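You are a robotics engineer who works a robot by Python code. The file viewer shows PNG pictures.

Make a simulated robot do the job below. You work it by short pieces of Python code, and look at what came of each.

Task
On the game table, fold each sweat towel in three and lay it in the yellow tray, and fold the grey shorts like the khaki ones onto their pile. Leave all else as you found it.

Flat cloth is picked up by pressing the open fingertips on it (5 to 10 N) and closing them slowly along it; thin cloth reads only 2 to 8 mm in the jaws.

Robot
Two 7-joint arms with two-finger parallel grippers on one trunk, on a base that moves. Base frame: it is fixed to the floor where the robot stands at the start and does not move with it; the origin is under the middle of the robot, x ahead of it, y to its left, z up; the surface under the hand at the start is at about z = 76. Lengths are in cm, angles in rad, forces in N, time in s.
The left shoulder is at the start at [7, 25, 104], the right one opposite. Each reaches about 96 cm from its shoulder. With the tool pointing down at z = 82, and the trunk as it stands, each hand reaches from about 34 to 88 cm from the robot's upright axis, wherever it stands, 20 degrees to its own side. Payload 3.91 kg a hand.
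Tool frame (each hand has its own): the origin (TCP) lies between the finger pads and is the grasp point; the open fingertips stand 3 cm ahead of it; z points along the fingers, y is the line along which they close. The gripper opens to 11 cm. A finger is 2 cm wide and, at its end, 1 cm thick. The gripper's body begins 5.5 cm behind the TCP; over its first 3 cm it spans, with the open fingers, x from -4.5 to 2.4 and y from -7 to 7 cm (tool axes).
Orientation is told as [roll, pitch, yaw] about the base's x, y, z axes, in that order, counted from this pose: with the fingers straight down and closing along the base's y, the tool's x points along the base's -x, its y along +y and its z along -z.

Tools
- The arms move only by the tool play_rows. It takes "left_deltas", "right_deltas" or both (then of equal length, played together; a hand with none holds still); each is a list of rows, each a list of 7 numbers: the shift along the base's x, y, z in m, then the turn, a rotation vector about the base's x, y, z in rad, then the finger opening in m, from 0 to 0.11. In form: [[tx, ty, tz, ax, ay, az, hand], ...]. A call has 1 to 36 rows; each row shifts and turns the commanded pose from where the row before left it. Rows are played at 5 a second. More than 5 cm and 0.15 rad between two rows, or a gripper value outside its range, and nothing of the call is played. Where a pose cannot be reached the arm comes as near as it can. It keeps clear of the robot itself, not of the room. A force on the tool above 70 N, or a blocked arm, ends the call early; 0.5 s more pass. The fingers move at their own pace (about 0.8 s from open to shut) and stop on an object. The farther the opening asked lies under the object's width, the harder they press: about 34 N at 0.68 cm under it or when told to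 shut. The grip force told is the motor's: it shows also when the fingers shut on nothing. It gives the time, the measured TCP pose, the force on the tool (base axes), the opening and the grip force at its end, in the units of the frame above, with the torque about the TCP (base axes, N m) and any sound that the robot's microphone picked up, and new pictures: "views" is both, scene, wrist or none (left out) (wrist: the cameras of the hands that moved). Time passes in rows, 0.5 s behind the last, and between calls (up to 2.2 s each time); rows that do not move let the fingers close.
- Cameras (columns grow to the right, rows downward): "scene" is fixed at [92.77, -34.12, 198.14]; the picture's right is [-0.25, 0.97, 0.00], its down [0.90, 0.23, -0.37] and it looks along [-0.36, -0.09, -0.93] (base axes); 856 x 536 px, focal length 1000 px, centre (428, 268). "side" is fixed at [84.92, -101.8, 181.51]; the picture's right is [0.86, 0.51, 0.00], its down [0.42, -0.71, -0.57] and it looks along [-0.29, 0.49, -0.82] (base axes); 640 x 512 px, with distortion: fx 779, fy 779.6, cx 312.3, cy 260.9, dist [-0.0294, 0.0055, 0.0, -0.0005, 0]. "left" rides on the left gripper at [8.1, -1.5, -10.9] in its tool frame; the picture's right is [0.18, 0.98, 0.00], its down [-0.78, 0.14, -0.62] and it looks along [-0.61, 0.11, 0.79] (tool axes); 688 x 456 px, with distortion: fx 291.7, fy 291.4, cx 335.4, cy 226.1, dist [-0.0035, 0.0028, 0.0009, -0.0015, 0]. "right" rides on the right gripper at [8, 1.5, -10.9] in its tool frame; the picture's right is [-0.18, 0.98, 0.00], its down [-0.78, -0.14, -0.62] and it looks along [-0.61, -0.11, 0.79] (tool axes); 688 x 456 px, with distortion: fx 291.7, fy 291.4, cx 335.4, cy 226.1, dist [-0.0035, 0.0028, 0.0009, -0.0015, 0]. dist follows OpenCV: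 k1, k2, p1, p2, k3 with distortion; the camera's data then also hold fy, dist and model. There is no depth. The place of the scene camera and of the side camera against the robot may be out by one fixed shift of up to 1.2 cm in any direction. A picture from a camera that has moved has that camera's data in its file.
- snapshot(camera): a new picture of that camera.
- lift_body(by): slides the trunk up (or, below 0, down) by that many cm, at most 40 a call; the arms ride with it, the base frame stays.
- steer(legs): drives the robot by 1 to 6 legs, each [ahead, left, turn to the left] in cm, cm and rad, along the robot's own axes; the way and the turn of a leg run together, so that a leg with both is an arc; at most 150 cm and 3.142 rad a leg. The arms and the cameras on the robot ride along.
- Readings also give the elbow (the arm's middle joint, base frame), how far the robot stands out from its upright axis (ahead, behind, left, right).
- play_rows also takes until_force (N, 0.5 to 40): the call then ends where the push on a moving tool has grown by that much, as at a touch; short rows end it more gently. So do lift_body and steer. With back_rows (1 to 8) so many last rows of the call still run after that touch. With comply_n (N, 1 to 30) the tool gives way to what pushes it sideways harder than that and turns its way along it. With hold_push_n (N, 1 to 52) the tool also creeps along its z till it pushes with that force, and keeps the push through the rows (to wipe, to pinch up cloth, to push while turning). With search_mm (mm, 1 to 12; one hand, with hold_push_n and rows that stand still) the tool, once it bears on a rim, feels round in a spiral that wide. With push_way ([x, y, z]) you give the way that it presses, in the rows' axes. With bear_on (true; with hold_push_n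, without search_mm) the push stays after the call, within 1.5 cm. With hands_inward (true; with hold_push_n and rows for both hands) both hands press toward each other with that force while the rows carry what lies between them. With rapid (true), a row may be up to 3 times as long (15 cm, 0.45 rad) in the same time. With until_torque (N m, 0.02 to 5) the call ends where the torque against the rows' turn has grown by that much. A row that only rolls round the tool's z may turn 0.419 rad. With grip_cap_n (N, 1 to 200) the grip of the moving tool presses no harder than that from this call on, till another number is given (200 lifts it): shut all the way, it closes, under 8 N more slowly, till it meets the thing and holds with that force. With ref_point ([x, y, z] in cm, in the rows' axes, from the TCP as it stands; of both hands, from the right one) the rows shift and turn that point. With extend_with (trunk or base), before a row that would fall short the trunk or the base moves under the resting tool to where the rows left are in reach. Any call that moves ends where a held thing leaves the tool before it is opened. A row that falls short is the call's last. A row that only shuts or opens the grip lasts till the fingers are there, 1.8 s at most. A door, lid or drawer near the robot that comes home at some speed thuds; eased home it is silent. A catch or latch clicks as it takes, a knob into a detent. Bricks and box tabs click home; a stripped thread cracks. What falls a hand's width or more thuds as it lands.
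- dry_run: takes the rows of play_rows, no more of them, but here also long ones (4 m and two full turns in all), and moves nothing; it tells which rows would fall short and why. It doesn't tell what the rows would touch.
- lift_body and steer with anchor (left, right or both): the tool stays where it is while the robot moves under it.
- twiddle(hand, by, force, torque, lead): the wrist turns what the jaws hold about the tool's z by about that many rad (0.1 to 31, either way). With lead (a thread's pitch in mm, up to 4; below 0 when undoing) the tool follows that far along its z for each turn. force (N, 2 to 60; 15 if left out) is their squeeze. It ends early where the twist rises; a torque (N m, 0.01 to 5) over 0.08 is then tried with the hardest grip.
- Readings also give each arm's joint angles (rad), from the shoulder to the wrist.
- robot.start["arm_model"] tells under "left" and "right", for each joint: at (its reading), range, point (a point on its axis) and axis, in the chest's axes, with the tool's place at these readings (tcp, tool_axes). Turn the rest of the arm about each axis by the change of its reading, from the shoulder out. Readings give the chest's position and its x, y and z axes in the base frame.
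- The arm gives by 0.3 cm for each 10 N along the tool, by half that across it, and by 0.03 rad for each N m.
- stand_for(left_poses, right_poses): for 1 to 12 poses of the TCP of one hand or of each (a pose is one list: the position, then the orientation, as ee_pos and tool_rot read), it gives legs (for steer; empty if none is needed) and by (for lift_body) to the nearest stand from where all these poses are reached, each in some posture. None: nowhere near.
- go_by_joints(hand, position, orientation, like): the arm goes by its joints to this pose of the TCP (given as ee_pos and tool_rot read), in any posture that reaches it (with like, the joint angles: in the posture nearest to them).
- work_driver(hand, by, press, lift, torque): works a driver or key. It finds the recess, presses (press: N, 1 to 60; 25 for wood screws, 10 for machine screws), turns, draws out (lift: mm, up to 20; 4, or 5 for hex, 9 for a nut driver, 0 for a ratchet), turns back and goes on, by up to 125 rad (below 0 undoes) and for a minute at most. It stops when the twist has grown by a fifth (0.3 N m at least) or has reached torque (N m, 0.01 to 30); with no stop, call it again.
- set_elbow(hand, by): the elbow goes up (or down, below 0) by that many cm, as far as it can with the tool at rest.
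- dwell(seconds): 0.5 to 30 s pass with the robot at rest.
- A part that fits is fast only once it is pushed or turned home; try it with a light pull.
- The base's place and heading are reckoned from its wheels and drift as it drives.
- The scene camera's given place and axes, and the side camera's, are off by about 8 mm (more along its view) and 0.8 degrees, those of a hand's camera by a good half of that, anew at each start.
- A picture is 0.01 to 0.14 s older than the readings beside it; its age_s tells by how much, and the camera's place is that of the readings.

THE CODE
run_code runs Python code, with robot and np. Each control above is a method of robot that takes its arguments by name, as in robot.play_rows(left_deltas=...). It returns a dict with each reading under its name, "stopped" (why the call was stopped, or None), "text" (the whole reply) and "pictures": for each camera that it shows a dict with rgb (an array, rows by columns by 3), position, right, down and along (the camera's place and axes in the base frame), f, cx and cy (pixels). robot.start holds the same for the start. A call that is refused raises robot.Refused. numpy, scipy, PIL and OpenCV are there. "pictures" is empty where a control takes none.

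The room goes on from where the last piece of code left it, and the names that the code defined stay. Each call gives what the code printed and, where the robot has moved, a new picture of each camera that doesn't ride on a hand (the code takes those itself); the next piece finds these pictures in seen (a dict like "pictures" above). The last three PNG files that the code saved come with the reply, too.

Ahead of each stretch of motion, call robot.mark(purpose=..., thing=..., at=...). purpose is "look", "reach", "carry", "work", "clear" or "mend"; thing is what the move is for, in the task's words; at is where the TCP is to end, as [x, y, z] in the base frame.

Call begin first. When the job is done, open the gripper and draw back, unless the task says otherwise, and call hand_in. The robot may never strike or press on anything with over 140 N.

Request:
begin()

```text
The code runs in /workdir/runs/start0.
time_s: 0.0
left_ee_pos: [54.74, -5.64, 93.46]
left_tool_rot: [0.003, 0.0, 0.009]
left_contact_force: [0.0, 0.0, 0.0]
left_moment: [0.0, 0.0, 0.0]
left_width: 10.99
left_grasp_force: 0.0
left_joint angles: [1.665, 0.185, -1.464, 1.581, 1.662, -1.695, 1.417]
left_elbow: [46.49, 30.41, 107.9]
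right_ee_pos: [35.82, -54.35, 94.44]
right_tool_rot: [-0.002, -0.002, -0.003]
right_contact_force: [0.0, 0.0, 0.0]
right_moment: [0.0, 0.0, 0.0]
right_width: 10.99
right_grasp_force: 0.0
right_joint angles: [0.422, 2.14, -0.543, 2.1, 1.998, -1.274, 0.201]
right_elbow: [0.1, -59.32, 123.5]
trunk travel left (down, up): [-47.5, 46.5]
robot x, y, heading: [-0.02, -0.11, -0.003]
stands out: [59.0, 29.0, 37.0, 67.0]
chest position: [0.31, -0.2, 103.93]
chest axes: [[1.0, 0.0001, -0.003], [-0.0001, 1.0, 0.0019], [0.003, -0.0019, 1.0]]
at 0 s; pictures: scene, side
```

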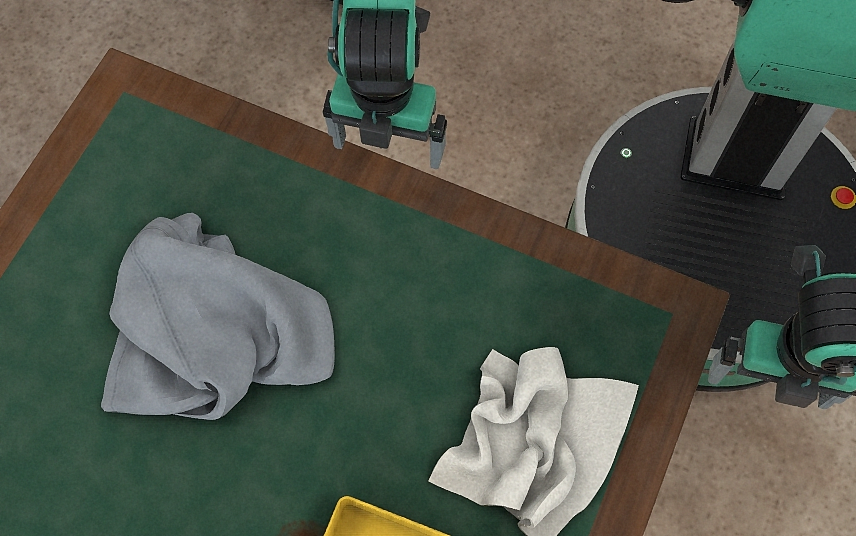

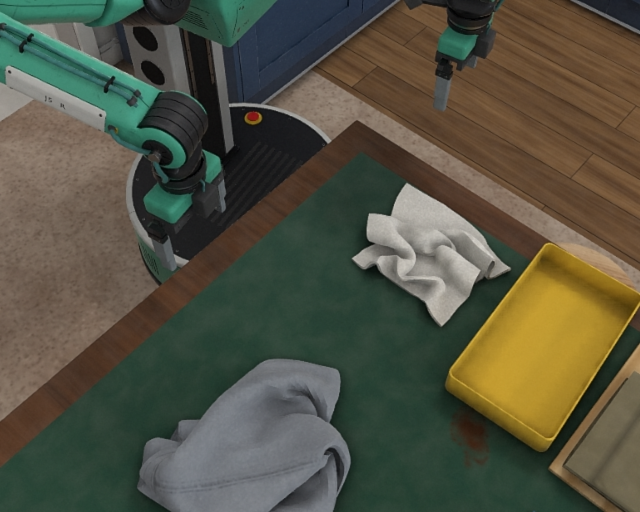

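```python
import numpy as np, cv2
from PIL import Image
print(robot.start.keys())
for k,v in robot.start.items():
    if k not in('pictures','text'): print(k, v)
P={}
for c in ['scene','side','left','right']:
    r=robot.snapshot(camera=c)
    p=r['pictures'][c]
    P[c]=p
    print(c,{k:v for k,v in p.items() if k!='rgb'})
    Image.fromarray(p['rgb']).save(f'{c}0.png')
```

```text
dict_keys(['stopped', 'text', 'time_s', 'left_ee_pos', 'left_tool_rot', 'left_contact_force', 'left_moment', 'left_width', 'left_grasp_force', 'left_joint angles', 'left_elbow', 'right_ee_pos', 'right_tool_rot', 'right_contact_force', 'right_moment', 'right_width', 'right_grasp_force', 'right_joint angles', 'right_elbow', 'trunk travel left (down, up)', 'robot x, y, heading', 'stands out', 'chest position', 'chest axes', 'pictures', 'arm_model'])
stopped None
time_s 0.0
left_ee_pos [54.74, -5.64, 93.46]
left_tool_rot [0.003, 0.0, 0.009]
left_contact_force [0.0, 0.0, 0.0]
left_moment [0.0, 0.0, 0.0]
left_width 10.99
left_grasp_force 0.0
left_joint angles [1.665, 0.185, -1.464, 1.581, 1.662, -1.695, 1.417]
left_elbow [46.49, 30.41, 107.9]
right_ee_pos [35.82, -54.35, 94.44]
right_tool_rot [-0.002, -0.002, -0.003]
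right_contact_force [0.0, 0.0, 0.0]
right_moment [0.0, 0.0, 0.0]
right_width 10.99
right_grasp_force 0.0
right_joint angles [0.422, 2.14, -0.543, 2.1, 1.998, -1.274, 0.201]
right_elbow [0.1, -59.32, 123.5]
trunk travel left (down, up) [-47.5, 46.5]
robot x, y, heading [-0.02, -0.11, -0.003]
stands out [59.0, 29.0, 37.0, 67.0]
chest position [0.31, -0.2, 103.93]
chest axes [[1.0, 0.0001, -0.003], [-0.0001, 1.0, 0.0019], [0.003, -0.0019, 1.0]]
arm_model {'left': {'at': [1.66574, 0.18431, -1.46363, 1.58179, 1.66225, -1.69559, 1.41703], 'range': [[-1.15192, 2.96706], [-0.40143, 2.56563], [-2.56563, 2.56563], [0.03491, 2.51327], [-2.86234, 2.86234], [-2.00713, 2.00713], [-3.00197, 3.00197]], 'point': [[6.69, 17.63, 0.02], [6.69, 25.19, 0.01], [18.43, 27.4, 1.15], [46.17, 30.58, 4.09], [50.02, 19.33, 5.76], [54.05, -5.31, 8.9], [54.08, -5.31, 3.4]], 'axis': [[0.0, -1.0, 0.0019], [-0.0977, 0.0019, 0.9952], [-0.9784, -0.1834, -0.0957], [0.1166, -0.1069, -0.9874], [-0.16, 0.9792, -0.1249], [-0.9868, -0.1621, -0.0065], [-0.0065, -0.0005, 1.0]], 'slides': [False, False, False, False, False, False, False], 'tcp': [54.17, -5.3, -10.1], 'tool_axes': [[-0.9999, -0.009, -0.0065], [-0.009, 1.0, 0.0005], [0.0065, 0.0005, -1.0]]}, 'right': {'at': [0.42167, 2.13977, -0.5421, 2.10033, 1.99875, -1.27392, 0.20054], 'range': [[-1.15192, 2.96706], [-0.40143, 2.56563], [-2.56563, 2.56563], [0.03491, 2.51327], [-2.86234, 2.86234], [-2.00713, 2.00713], [-3.00197, 3.00197]], 'point': [[6.69, -17.25, 0.09], [6.69, -24.81, 0.1], [4.03, -34.9, 6.01], [-0.27, -59.02, 19.71], [11.45, -58.56, 17.14], [35.11, -53.9, 9.95], [35.16, -53.93, 4.45]], 'axis': [[0.0, -1.0, 0.0019], [-0.9112, -0.0008, -0.412], [-0.2219, -0.8416, 0.4925], [0.1727, 0.4631, 0.8693], [0.9403, 0.1853, -0.2855], [0.1951, -0.9808, 0.0063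], [0.0084, -0.0047, -1.0]], 'slides': [False, False, False, False, False, False, False], 'tcp': [35.27, -53.99, -9.04], 'tool_axes': [[-1.0, 0.004, -0.0084], [0.0041, 1.0, -0.0047], [0.0084, -0.0047, -1.0]]}}
scene {'position': array([ 92.77, -34.12, 198.14]), 'right': array([-0.2455,  0.9694,  0.    ]), 'down': array([ 0.8992,  0.2277, -0.3737]), 'along': array([-0.3623, -0.0917, -0.9275]), 'f': 1000.2, 'cx': 428.0, 'cy': 268.0, 'age_s': 0.089}
side {'position': array([  84.92, -101.8 ,  181.51]), 'right': array([0.8577, 0.5142, 0.    ]), 'down': array([ 0.4232, -0.7059, -0.5679]), 'along': array([-0.292 ,  0.4871, -0.8231]), 'f': 779.0, 'cx': 312.3, 'cy': 260.9, 'fy': 779.6, 'dist': array([-0.0294,  0.0055,  0.    , -0.0005,  0.    ]), 'model': 'radial', 'age_s': 0.11}
left {'position': array([ 46.75,  -7.08, 104.41]), 'right': array([-0.1869,  0.9823,  0.0034]), 'down': array([0.7731, 0.1451, 0.6174]), 'along': array([ 0.606 ,  0.118 , -0.7867]), 'f': 291.7, 'cx': 335.4, 'cy': 226.1, 'fy': 291.4, 'dist': array([-0.0035,  0.0028,  0.0009, -0.0015,  0.    ]), 'model': 'radial', 'age_s': 0.105}
right {'position': array([ 27.76, -52.7 , 105.28]), 'right': array([ 1.823e-01,  9.833e-01, -7.000e-04]), 'down': array([ 0.7727, -0.1428,  0.6184]), 'along': array([ 0.6079, -0.1134, -0.7858]), 'f': 291.7, 'cx': 335.4, 'cy': 226.1, 'fy': 291.4, 'dist': array([-0.0035,  0.0028,  0.0009, -0.0015,  0.    ]), 'model': 'radial', 'age_s': 0.107}
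at 0 s; pictures: side0.png, left0.png, right0.png
```

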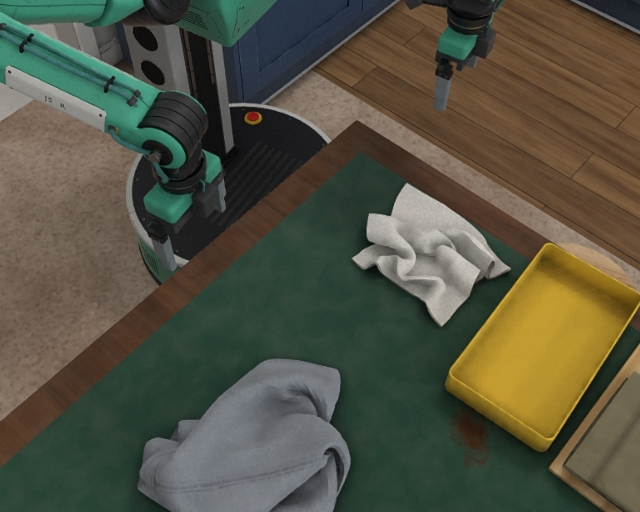

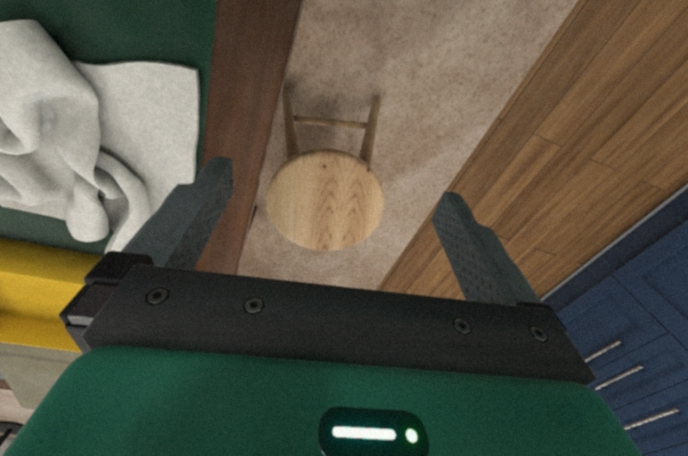

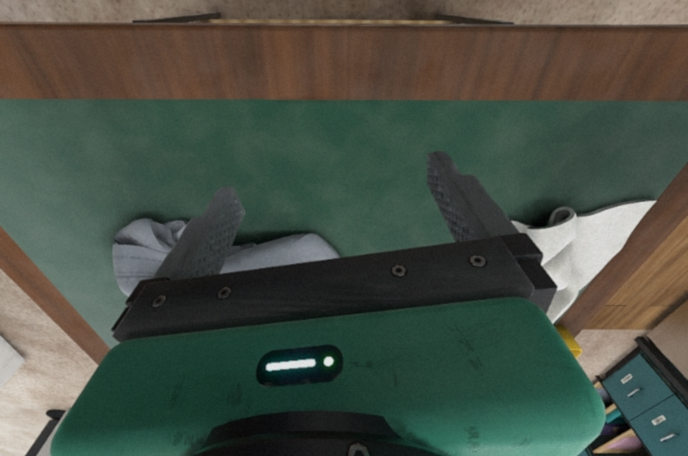

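```python
def proj(p, X):
    X=np.asarray(X,float); d=X-p['position']
    z=d@p['along']; x=d@p['right']/z; y=d@p['down']/z
    if 'dist' in p:
        k1,k2,p1,p2,k3=p['dist']; r2=x*x+y*y; s=1+k1*r2+k2*r2*r2+k3*r2**3
        x,y=x*s+2*p1*x*y+p2*(r2+2*x*x), y*s+p1*(r2+2*y*y)+2*p2*x*y
    u=p['f']*x+p['cx']; v=p.get('fy',p['f'])*y+p['cy']
    u=np.where(z>0,u,-1e4)
    return np.stack([u,v],-1)
def ray(p,u,v):
    x=(u-p['cx'])/p['f']; y=(v-p['cy'])/p.get('fy',p['f'])
    if 'dist' in p:
        K=np.array([[p['f'],0,p['cx']],[0,p.get('fy',p['f']),p['cy']],[0,0,1.]])
        x,y=cv2.undistortPoints(np.array([[[u,v]]],float),K,np.array(p['dist'],float))[0,0]
    d=p['along']+x*p['right']+y*p['down']
    return d/np.linalg.norm(d)
def bp(p,u,v,z=76.):
    d=ray(p,u,v); return p['position']+d*(z-p['position'][2])/d[2]
def tri(*obs):
    A=np.zeros((3,3));b=np.zeros(3)
    for p,u,v in obs:
        d=ray(p,u,v);M=np.eye(3)-np.outer(d,d);A+=M;b+=M@p['position']
    X=np.linalg.solve(A,b)
    return X,[np.linalg.norm(np.cross(X-p['position'],ray(p,u,v))) for p,u,v in obs]
def ortho(p,xr=(25,135),yr=(-110,15),z=76.,s=8,grid=10,name=None):
    # image: up = +x, left = +y
    xs=np.arange(xr[1],xr[0],-1/s); ys=np.arange(yr[1],yr[0],-1/s)
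    X,Y=np.meshgrid(xs,ys,indexing='ij')
    uv=proj(p,np.stack([X,Y,np.full_like(X,z)],-1)).astype(np.float32)
    im=cv2.remap(np.ascontiguousarray(p['rgb']),uv[...,0],uv[...,1],cv2.INTER_CUBIC)
    if grid:
        ov=im.copy()
        for x in range(int(np.ceil(xr[0]/grid))*grid,int(xr[1])+1,grid):
            r=int(round((xr[1]-x)*s)); cv2.line(ov,(0,r),(im.shape[1],r),(0,255,255),1)
        for y in range(int(np.ceil(yr[0]/grid))*grid,int(yr[1])+1,grid):
            c=int(round((yr[1]-y)*s)); cv2.line(ov,(c,0),(c,im.shape[0]),(0,255,255),1)
        im=cv2.addWeighted(ov,.25,im,.75,0)
        for x in range(int(np.ceil(xr[0]/grid))*grid,int(xr[1])+1,grid):
            r=int(round((xr[1]-x)*s)); cv2.putText(im,str(x),(2,r-2),0,.42,(255,255,0),1)
        for y in range(int(np.ceil(yr[0]/grid))*grid,int(yr[1])+1,grid):
            c=int(round((yr[1]-y)*s)); cv2.putText(im,str(y),(c+2,12),0,.42,(255,255,0),1)
    if name: Image.fromarray(im).save(name)
    return im
ortho(P['scene'],name='o1.png'); ortho(P['side'],name='o2.png')
print(tri((P['scene'],728,292),(P['side'],358,121)))
print(tri((P['scene'],672,313),(P['side'],361,153)))
print(tri((P['scene'],638,385),(P['side'],407,183)))
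print(tri((P['scene'],429,481),(P['side'],441,326)))
print(tri((P['scene'],493,349),(P['side'],352,258)))
print(tri((P['scene'],343,497),(P['side'],448,376)))
for uv in [(111,48),(728,292),(125,93),(672,313),(0,275),(592,535)]: print(uv,bp(P['scene'],*uv))
```

```text
(array([38.47638251, -7.37922345, 75.75546961]), [np.float64(0.1299518260054279), np.float64(0.12995182600543045)])
(array([ 42.88570613, -13.9565041 ,  75.43067622]), [np.float64(0.25925696277112803), np.float64(0.2592569627711285)])
(array([ 53.69436679, -16.72451142,  76.29061267]), [np.float64(0.3345847881057864), np.float64(0.33458478810577863)])
(array([ 71.40613524, -39.2485335 ,  75.2591492 ]), [np.float64(0.4863068304862863), np.float64(0.48630683048628986)])
(array([ 53.22724872, -35.42271415,  75.7241031 ]), [np.float64(0.48024758799852785), np.float64(0.48024758799853856)])
(array([ 76.36147469, -48.44278736,  78.94580074]), [np.float64(0.455852088275586), np.float64(0.45585208827558277)])
(111, 48) [ 23.08458383 -99.00043273  76.        ]
(728, 292) [38.72668396 -7.44447262 76.        ]
(125, 93) [ 29.68834334 -94.36137416  76.        ]
(672, 313) [ 43.3954835  -14.06790549  76.        ]
(0, 275) [  59.81548022 -100.42547471   76.        ]
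(592, 535) [ 73.44705375 -18.89693142  76.        ]
at 0 s; pictures: o1.png, o2.png
```

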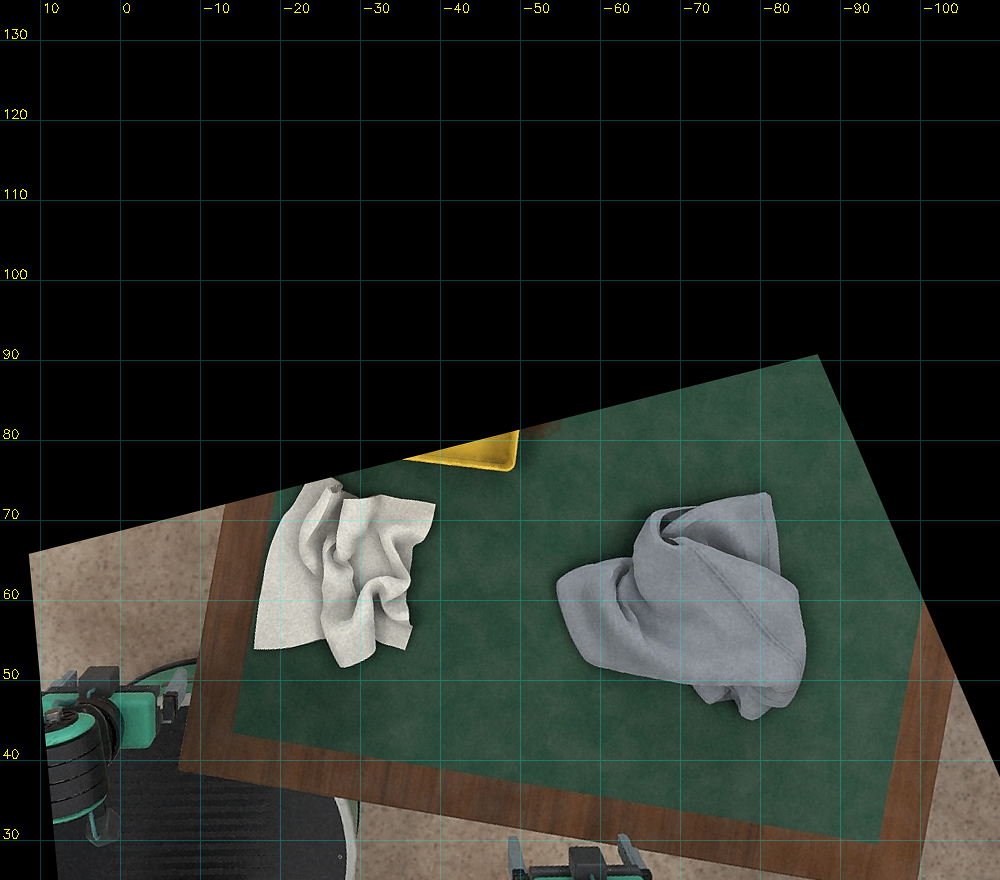

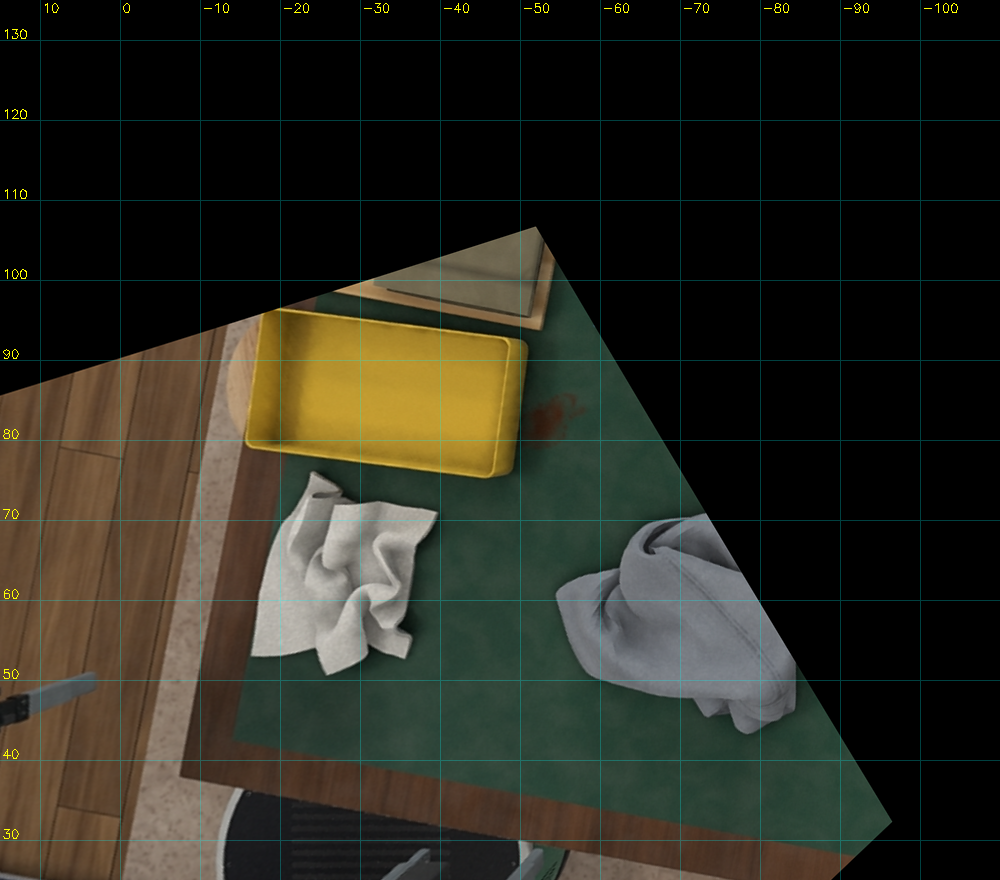

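```python
def crop(p,box,s=4,name=None,gam=1.0,stretch=False):
    a=p['rgb'][box[1]:box[3],box[0]:box[2]]
    a=cv2.resize(a,None,fx=s,fy=s,interpolation=cv2.INTER_CUBIC)
    if stretch:
        lo,hi=np.percentile(a,[1,99.7]); a=np.clip((a-lo)/(hi-lo),0,1)*255
    a=(255*(a/255.)**gam).astype(np.uint8)
    for u in range((box[0]//20+1)*20,box[2],20):
        cv2.putText(a,str(u),(int((u-box[0])*s)-10,12),0,.4,(255,255,0),1); cv2.line(a,(int((u-box[0]+.5)*s),14),(int((u-box[0]+.5)*s),20),(255,255,0),1)
    for v in range((box[1]//20+1)*20,box[3],20):
        cv2.putText(a,str(v),(8,int((v-box[1])*s)+4),0,.4,(255,255,0),1); cv2.line(a,(0,int((v-box[1]+.5)*s)),(6,int((v-box[1]+.5)*s)),(255,255,0),1)
    if name: Image.fromarray(a).save(name)
    return a
def avg(cam,n=6):
    ps=[robot.snapshot(camera=cam)['pictures'][cam] for _ in range(n)]
    p=dict(ps[-1]); p['rgb']=np.mean([q['rgb'].astype(float) for q in ps],0).round().astype(np.uint8); return p
S0=avg('scene'); D0=avg('side')
crop(S0,(410,325,660,536),4,'a.png'); crop(D0,(335,170,525,340),5,'b.png'); crop(S0,(85,195,350,435),4,'c.png',stretch=True)
```

```text
at 0 s; pictures: a.png, b.png, c.png
```

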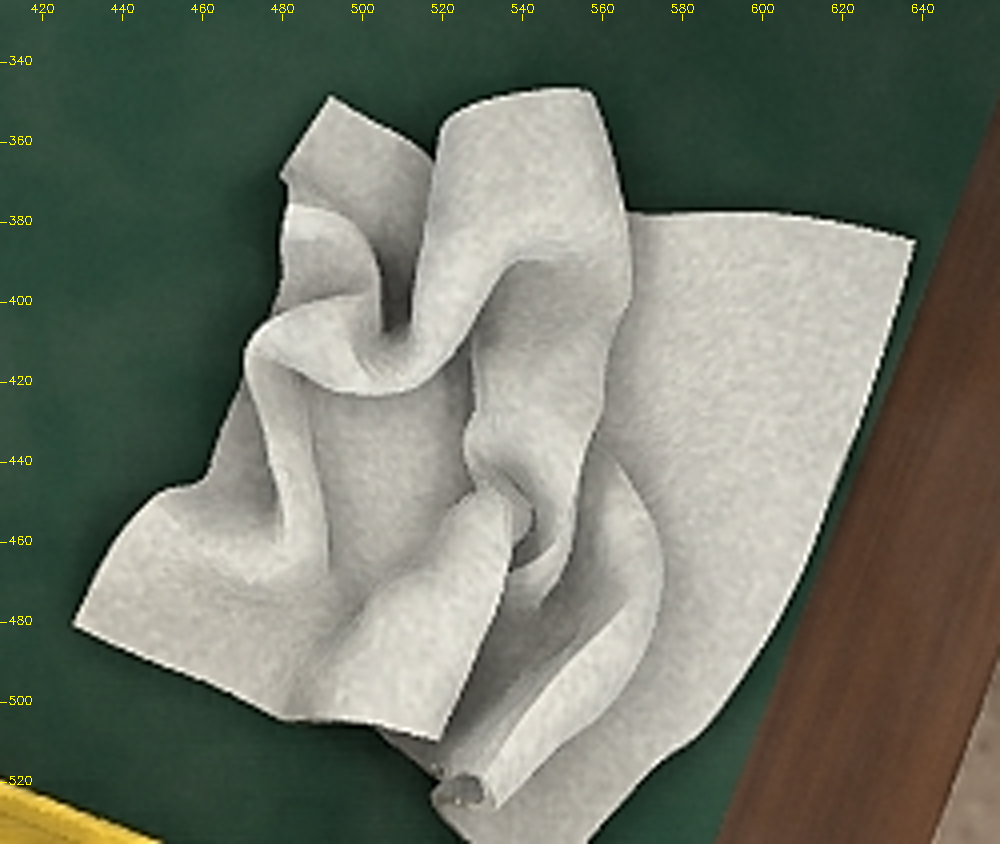

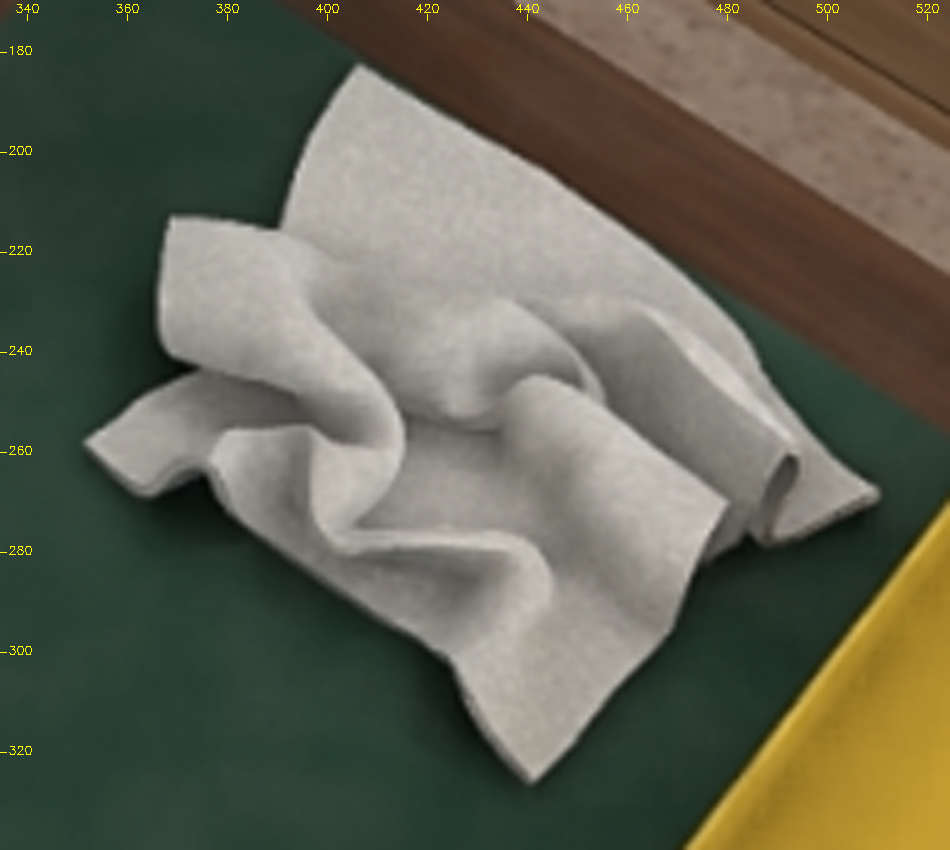

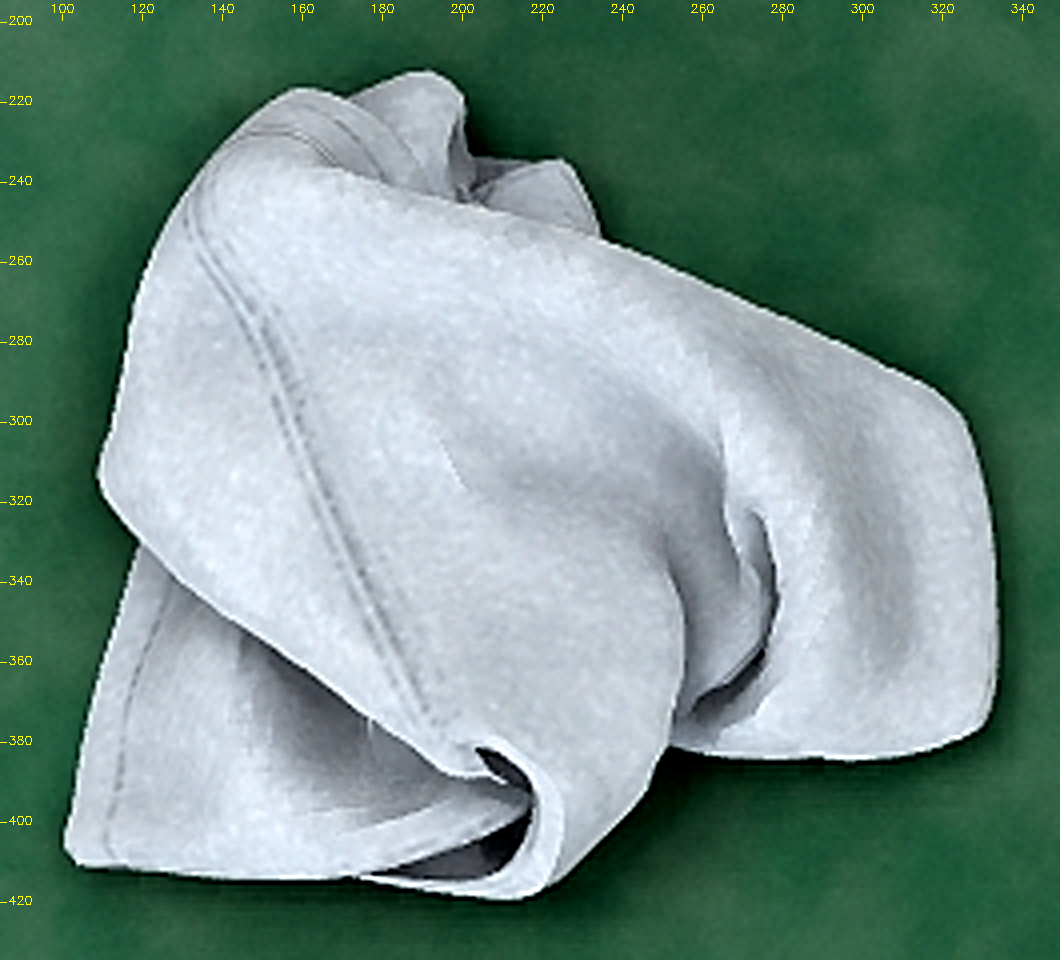

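```python
R0=avg('right'); L0=avg('left')
crop(R0,(100,0,560,60),3,'a.png',gam=.6); crop(L0,(0,0,400,456),2.4,'b.png',gam=.8); crop(S0,(540,0,856,420),2.4,'c.png',gam=.7)
print(tri((S0,843,197),(D0,253,118)))
for uv in [(570,225),(584,165),(620,117),(700,88),(700,390),(760,385)]: print(uv,bp(S0,*uv,z=25))
print(bp(L0,325,200,45))
```

```text
(array([-7.67310582, 21.64574723, 27.62589456]), [np.float64(0.4468240083166111), np.float64(0.4468240083166018)])
(570, 225) [  9.98127083 -27.25504273  25.        ]
(584, 165) [ -3.28086886 -27.09953769  25.        ]
(620, 117) [-15.59197256 -22.19181326  25.        ]
(700, 88) [-26.15630537  -7.76474919  25.        ]
(700, 390) [35.94250227  1.41214207 25.        ]
(760, 385) [32.40642844 11.64448809 25.        ]
[85.08570286 -2.14239139 45.        ]
at 0 s; pictures: a.png, b.png, c.png
```

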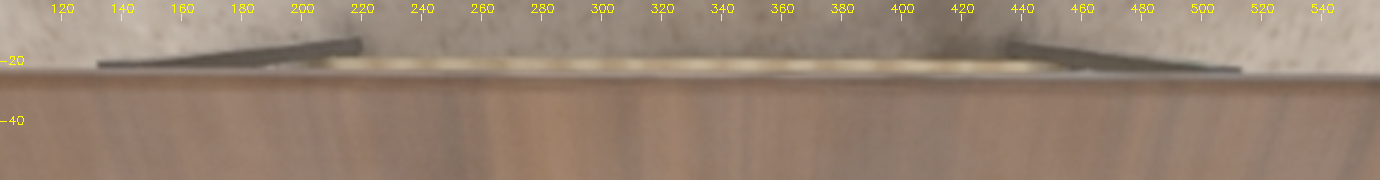

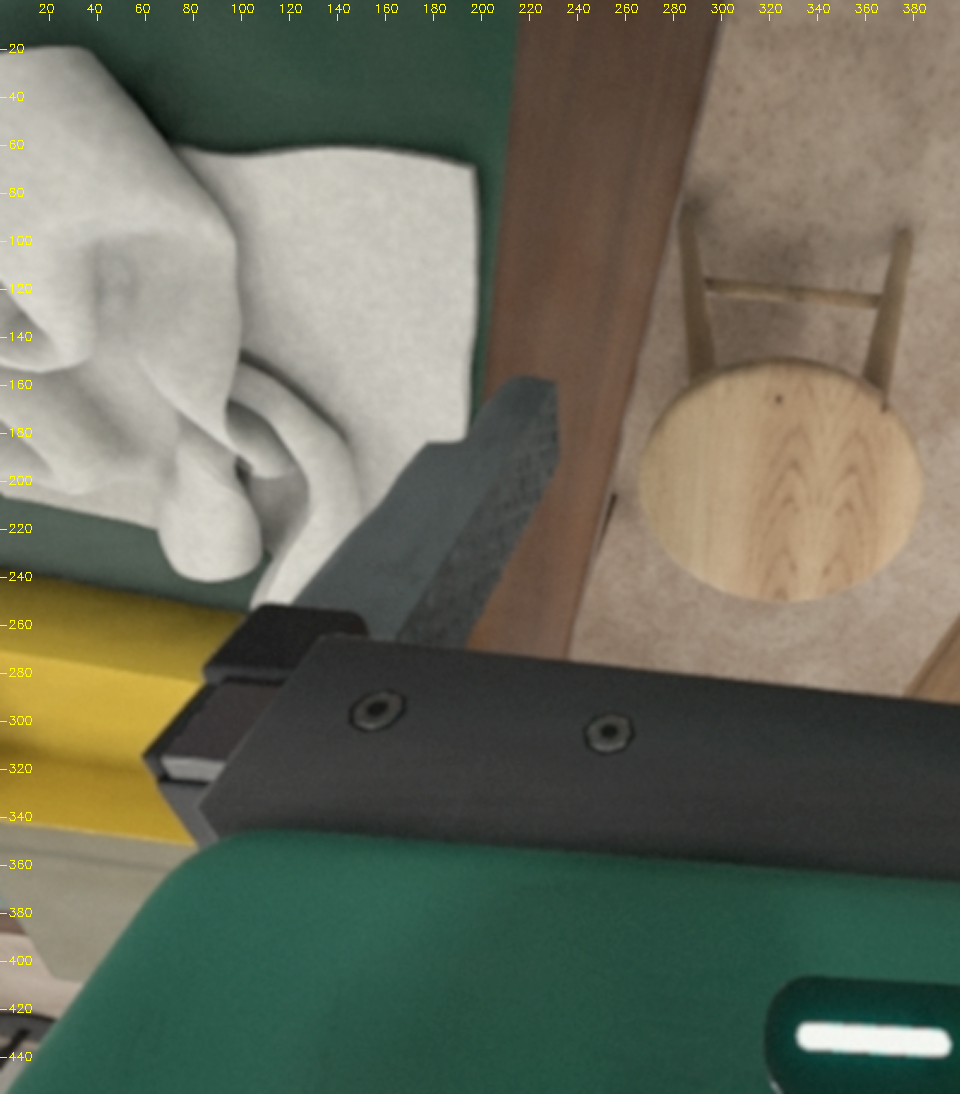

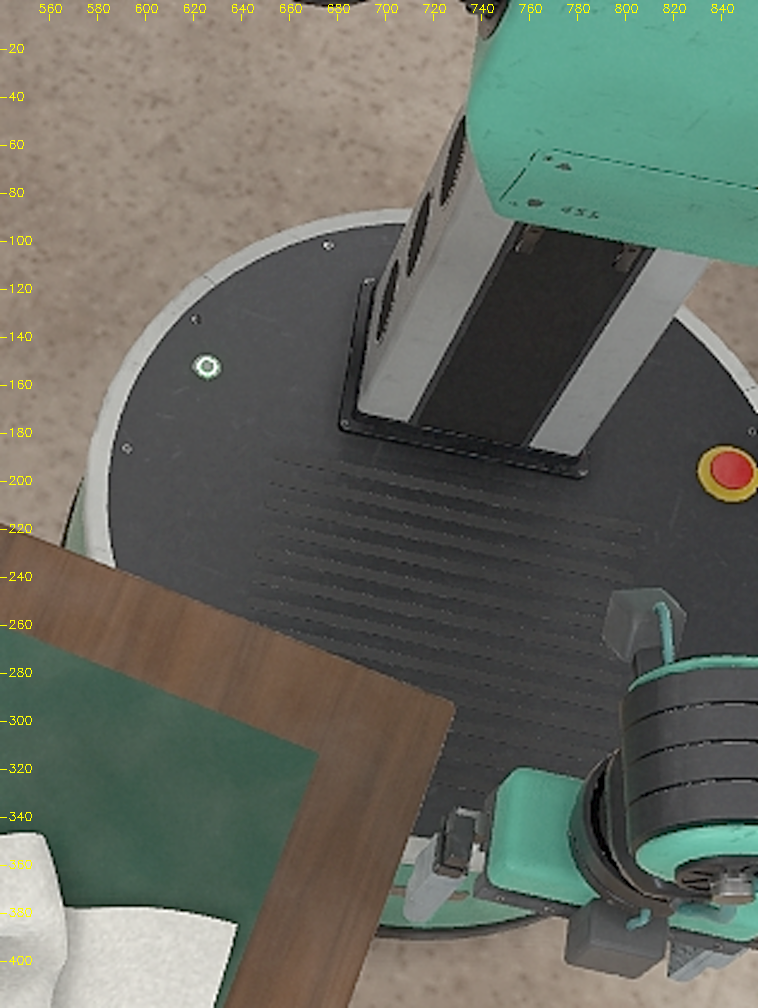

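```python
from scipy.spatial.transform import Rotation as Rot, Slerp
from scipy.interpolate import PchipInterpolator, CubicSpline
TH=np.arctan2(-15.64,91.56)  # table heading
TO=np.array([30.9,-53.2,0.]); RT=Rot.from_euler('z',TH).as_matrix()
def T2B(p): return np.asarray(p,float)@RT.T+TO
def B2T(p): return (np.asarray(p,float)-TO)@RT
R00=np.diag([-1.,1,-1])
def rpy2R(r): return Rot.from_euler('xyz',r).as_matrix()@R00
def R2rpy(R): return Rot.from_matrix(R@R00).as_euler('xyz')
def ori(yaw=0,tu=0,tv=0):
    # table-frame orientation, degrees: yaw, then fingertips leaning toward +u (tu) / +v (tv)
    return RT@Rot.from_rotvec(np.radians([tv,-tu,0])).as_matrix()@Rot.from_euler('z',np.radians(yaw)).as_matrix()@R00
ST={'r':robot.start}
def upd(r):
    ST['r']=r; return r
def pose(h):
    r=ST['r']; return np.array(r[h+'_ee_pos']),rpy2R(r[h+'_tool_rot']),r[h+'_width']
def tip(h):
    p,R,w=pose(h); return B2T(p+3*R[:,2])
def show(r=None):
    r=r or ST['r']
    print('t',r['time_s'],'stopped:',r['stopped'])
    for h in('left','right'):
        p,R,w=pose(h)
        print(' ',h,'tip(T)',tip(h).round(2),'rpyT',np.degrees(R2rpy(RT.T@R)).round(1),'w',w,'grip',r[h+'_grasp_force'],'F(T)',(np.array(r[h+'_contact_force'])@RT).round(1),'q',np.round(r[h+'_joint angles'],2),'elb',B2T(r[h+'_elbow']).round(0))
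def orthoT(p,ur=(-5,70),vr=(-50,50),z=76.,s=10,grid=5,name=None,gam=1.):
    us=ur[1]-np.arange(int((ur[1]-ur[0])*s))/s; vs=vr[1]-np.arange(int((vr[1]-vr[0])*s))/s
    U,V=np.meshgrid(us,vs,indexing='ij')
    uv=proj(p,T2B(np.stack([U,V,np.full_like(U,z)],-1))).astype(np.float32)
    im=cv2.remap(np.ascontiguousarray(p['rgb']),uv[...,0],uv[...,1],cv2.INTER_CUBIC)
    im=(255*(im/255.)**gam).astype(np.uint8)
    if grid:
        ov=im.copy()
        gu=range(int(np.ceil(ur[0]/grid))*grid,int(ur[1])+1,grid); gv=range(int(np.ceil(vr[0]/grid))*grid,int(vr[1])+1,grid)
        for x in gu: r=int(round((ur[1]-x)*s)); cv2.line(ov,(0,r),(im.shape[1],r),(0,200,255),1)
        for y in gv: c=int(round((vr[1]-y)*s)); cv2.line(ov,(c,0),(c,im.shape[0]),(0,200,255),1)
        im=cv2.addWeighted(ov,.25,im,.75,0)
        for x in gu: cv2.putText(im,str(x),(2,int((ur[1]-x)*s)-2),0,.42,(255,60,60),1)
        for y in gv: cv2.putText(im,str(y),(int((vr[1]-y)*s)+2,12),0,.42,(255,60,60),1)
    if name: Image.fromarray(im).save(name)
    return im
def leg_to(u,v,head):
    x,y,h=ST['r']['robot x, y, heading']; g=T2B([u,v,0]); th=(TH+head-h+np.pi)%(2*np.pi)-np.pi
    d=Rot.from_euler('z',-h).apply([g[0]-x,g[1]-y,0])[:2]
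    if abs(th)<1e-4: return [float(d[0]),float(d[1]),float(th)]
    M=np.array([[np.sin(th),-(1-np.cos(th))],[1-np.cos(th),np.sin(th)]])/th
    a=np.linalg.solve(M,d); return [float(a[0]),float(a[1]),float(th)]
lg=leg_to(-34,24,0); print(lg)
robot.mark(purpose='reach',thing='sweat towel',at=[float(v) for v in T2B([21,18,93.5])])
r=upd(robot.steer(legs=[lg])); print(r['text']); show()
```

```text
[3.4836927843112035, -23.522679107365548, -0.1661840537401975]
time_s: 2.4
left_ee_pos: [54.61, -38.15, 93.48]
left_tool_rot: [0.005, 0.0, -0.156]
left_contact_force: [0.1, -0.1, 0.1]
left_moment: [0.01, 0.01, 0.0]
left_width: 10.99
left_grasp_force: 0.0
left_joint angles: [1.665, 0.183, -1.464, 1.581, 1.663, -1.696, 1.417]
left_elbow: [52.42, -1.31, 107.9]
right_ee_pos: [27.96, -83.08, 94.44]
right_tool_rot: [0.0, -0.002, -0.169]
right_contact_force: [-0.2, -0.4, 0.2]
right_moment: [0.06, -0.03, -0.01]
right_width: 10.99
right_grasp_force: 0.1
right_joint angles: [0.422, 2.14, -0.543, 2.1, 2.0, -1.274, 0.199]
right_elbow: [-8.1, -82.1, 123.52]
trunk travel left (down, up): [-47.5, 46.5]
robot x, y, heading: [1.6, -24.09, -0.161]
stands out: [59.0, 29.0, 37.0, 67.0]
chest position: [1.81, -23.85, 103.95]
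chest axes: [[0.9865, -0.164, -0.003], [0.164, 0.9865, 0.0016], [0.0026, -0.0021, 1.0]]
t 2.4 stopped: None
  left tip(T) [20.84 18.84 90.48] rpyT [ 0.3 -0.   0.8] w 10.99 grip 0.0 F(T) [ 0.1 -0.1  0.1] q [ 1.66  0.18 -1.46  1.58  1.66 -1.7   1.42] elb [ 12.  55. 108.]
  right tip(T) [  2.14 -29.95  91.44] rpyT [-0.  -0.1  0. ] w 10.99 grip 0.1 F(T) [-0.1 -0.4  0.2] q [ 0.42  2.14 -0.54  2.1   2.   -1.27  0.2 ] elb [-34. -35. 124.]
at 2 s; pictures: scene, side
```

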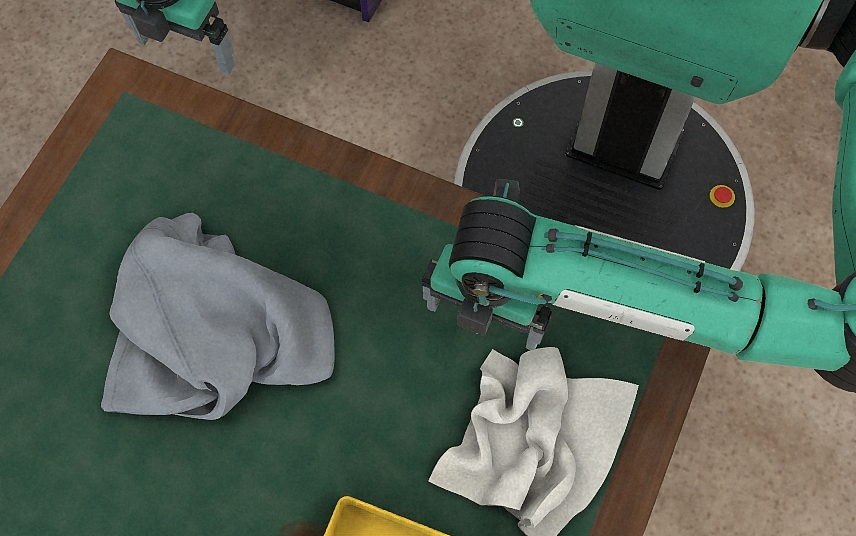

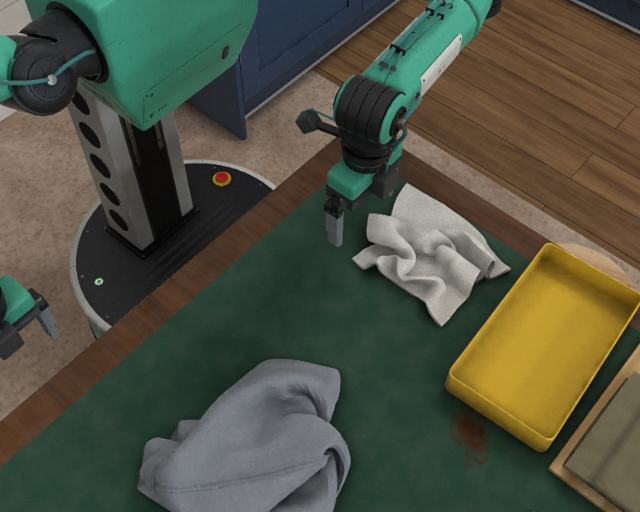

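```python
S1=avg('scene'); D1=avg('side'); L1=avg('left'); R1=avg('right')
def fingertips(h):
    p,R,w=pose(h); return [p+3*R[:,2]+s*(w/2+.5)*R[:,1] for s in(1,-1)]
def drawpts(p,pts,col=(255,0,0)):
    q=dict(p); im=p['rgb'].copy()
    for X in pts:
        u,v=proj(p,X); 
        if 0<=u<im.shape[1] and 0<=v<im.shape[0]: im[int(round(v)),int(round(u))]=col
    q['rgb']=im; return q
ft=fingertips('left')+fingertips('right')
print([proj(S1,x).round(1) for x in ft]); print([proj(D1,x).round(1) for x in ft]); print([proj(L1,x).round(1) for x in ft[:2]],[proj(R1,x).round(1) for x in ft[2:]])
Image.fromarray(np.vstack([L1['rgb'],R1['rgb']])).save('a.png')
a=crop(drawpts(S1,ft),(410,250,570,370),5); b=crop(drawpts(S1,ft),(100,0,260,90),5); Image.fromarray(np.vstack([a,b])).save('b.png')
a=crop(drawpts(D1,ft),(290,170,420,270),5); b=crop(drawpts(D1,ft),(0,270,130,370),5); Image.fromarray(np.vstack([a,b])).save('c.png')
for uv in [(365,20),(380,0),(330,0)]: print(B2T(bp(S1,*uv,z=0)))
```

```text
[array([525.1, 331.5]), array([427.7, 292.6]), array([221.1,  51.4]), array([138.2,  19.2])]
[array([382.5, 195.3]), array([332.4, 245.1]), array([ 44.6, 337.4]), array([-31. , 400.9])]
[array([435.9, 202.2]), array([220., 168.])] [array([445.2, 171. ]), array([229.9, 204.8])]
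[-67.16831557 -42.49193637   0.        ]
[-7.38130179e+01 -4.16560663e+01 -2.84217094e-14]
[-68.96183227 -52.60087813   0.        ]
at 2 s; pictures: a.png, b.png, c.png
```

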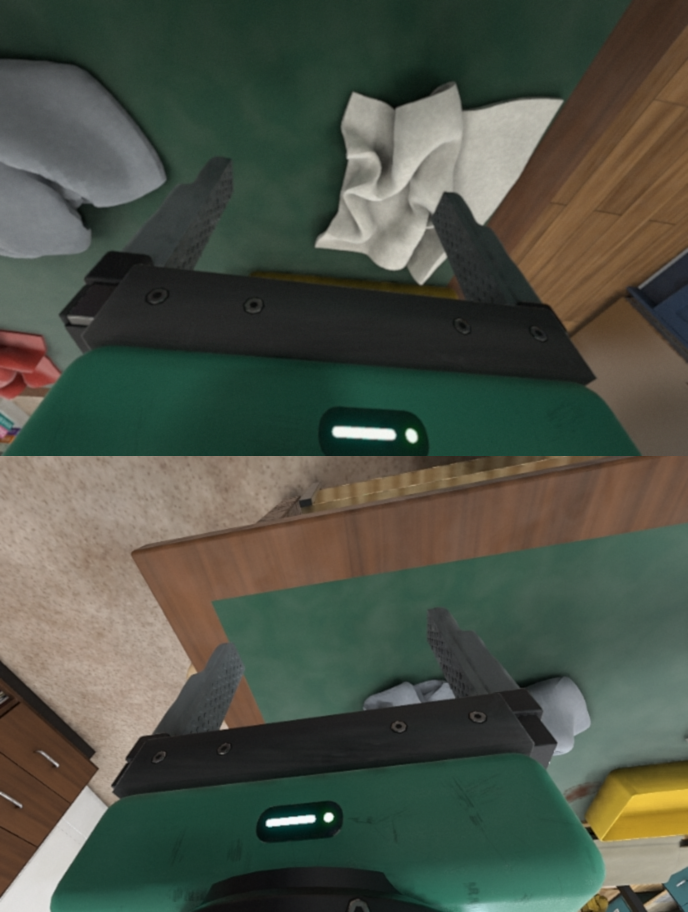

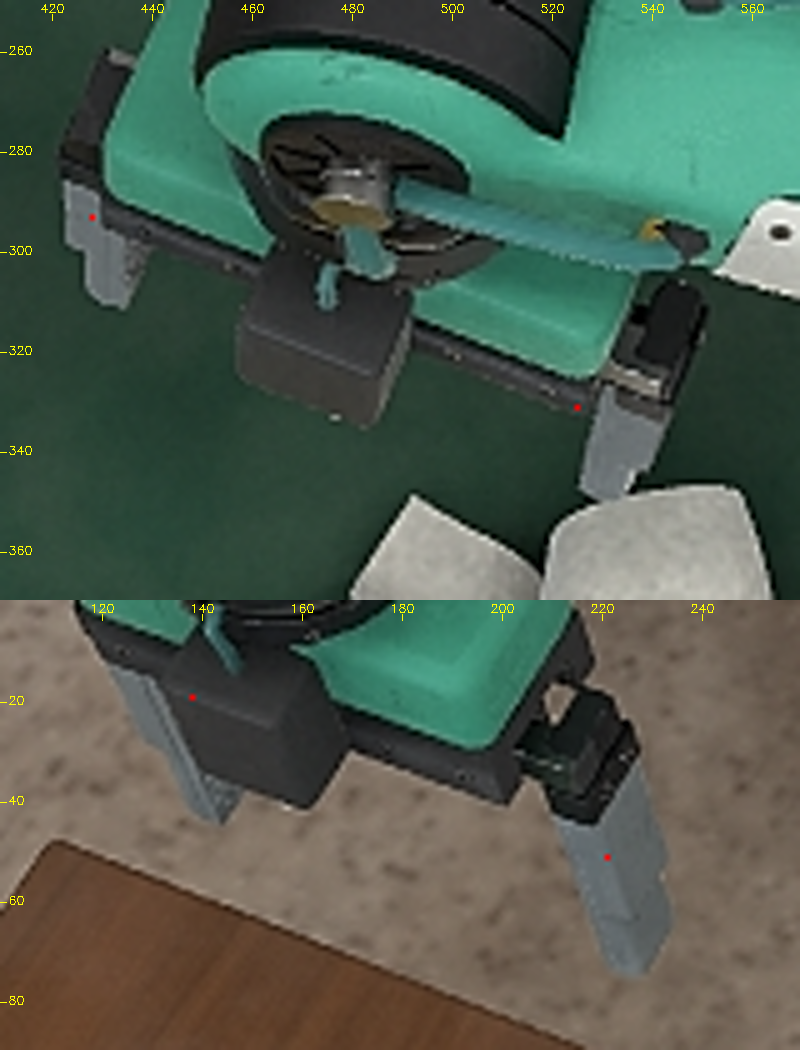

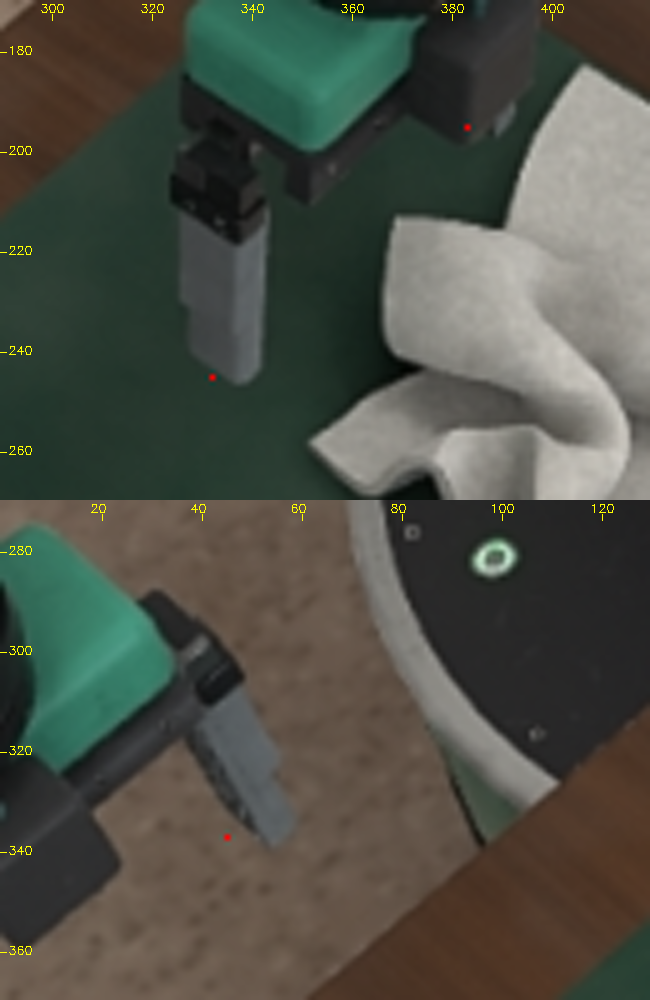

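```python
def tiles(items,half=14,s=8,ncol=5,name='a.png'):
    out=[]
    for p,u,v,lab in items:
        M=np.array([[s,0,-(u-half)*s],[0,s,-(v-half)*s]],float)
        a=cv2.warpAffine(np.ascontiguousarray(p['rgb']),M,(2*half*s,2*half*s),flags=cv2.INTER_CUBIC)
        a=(255*(a/255.)**.75).astype(np.uint8)
        c=half*s; cv2.circle(a,(c,c),2,(255,0,0),-1)
        for k in(-10,-5,5,10): cv2.circle(a,(c+k*s,c),1,(255,255,0),-1); cv2.circle(a,(c,c+k*s),1,(255,255,0),-1)
        cv2.putText(a,f'{lab} {u:.0f},{v:.0f}',(3,13),0,.45,(0,255,255),1); out.append(a)
    while len(out)%ncol: out.append(out[0]*0)
    Image.fromarray(np.vstack([np.hstack(out[i:i+ncol]) for i in range(0,len(out),ncol)])).save(name)
tiles([(S0,728,292,'S A'),(S0,111,48,'S B'),(S0,672,313,'S Af'),(S0,125,93,'S Bf'),(D0,358,121,'D A'),(D0,361,153,'D Af'),
(L0,197,68,'L0 NL'),(L1,563,98,'L1 NL'),(L1,352,92,'L1 NR'),(L1,315,246,'L1 FR'),(L1,421,285,'L1 FL'),(R1,131,95,'R1 B'),(R1,212,145,'R1 Bf'),
(S0,338,147,'S0 rf-'),(S0,435,165,'S0 rf+'),(D0,440,107,'D0 lf'),(D0,166,272,'D0 rf-'),(S0,716,368,'S0 lf-'),(L1,220,163,'Lf-'),(L1,448,198,'Lf+'),(R1,228,193,'Rf-'),(R1,438,157,'Rf+')])
crop(L1,(0,300,120,456),6,'b.png')
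```

```text
at 2 s; pictures: a.png, b.png
```

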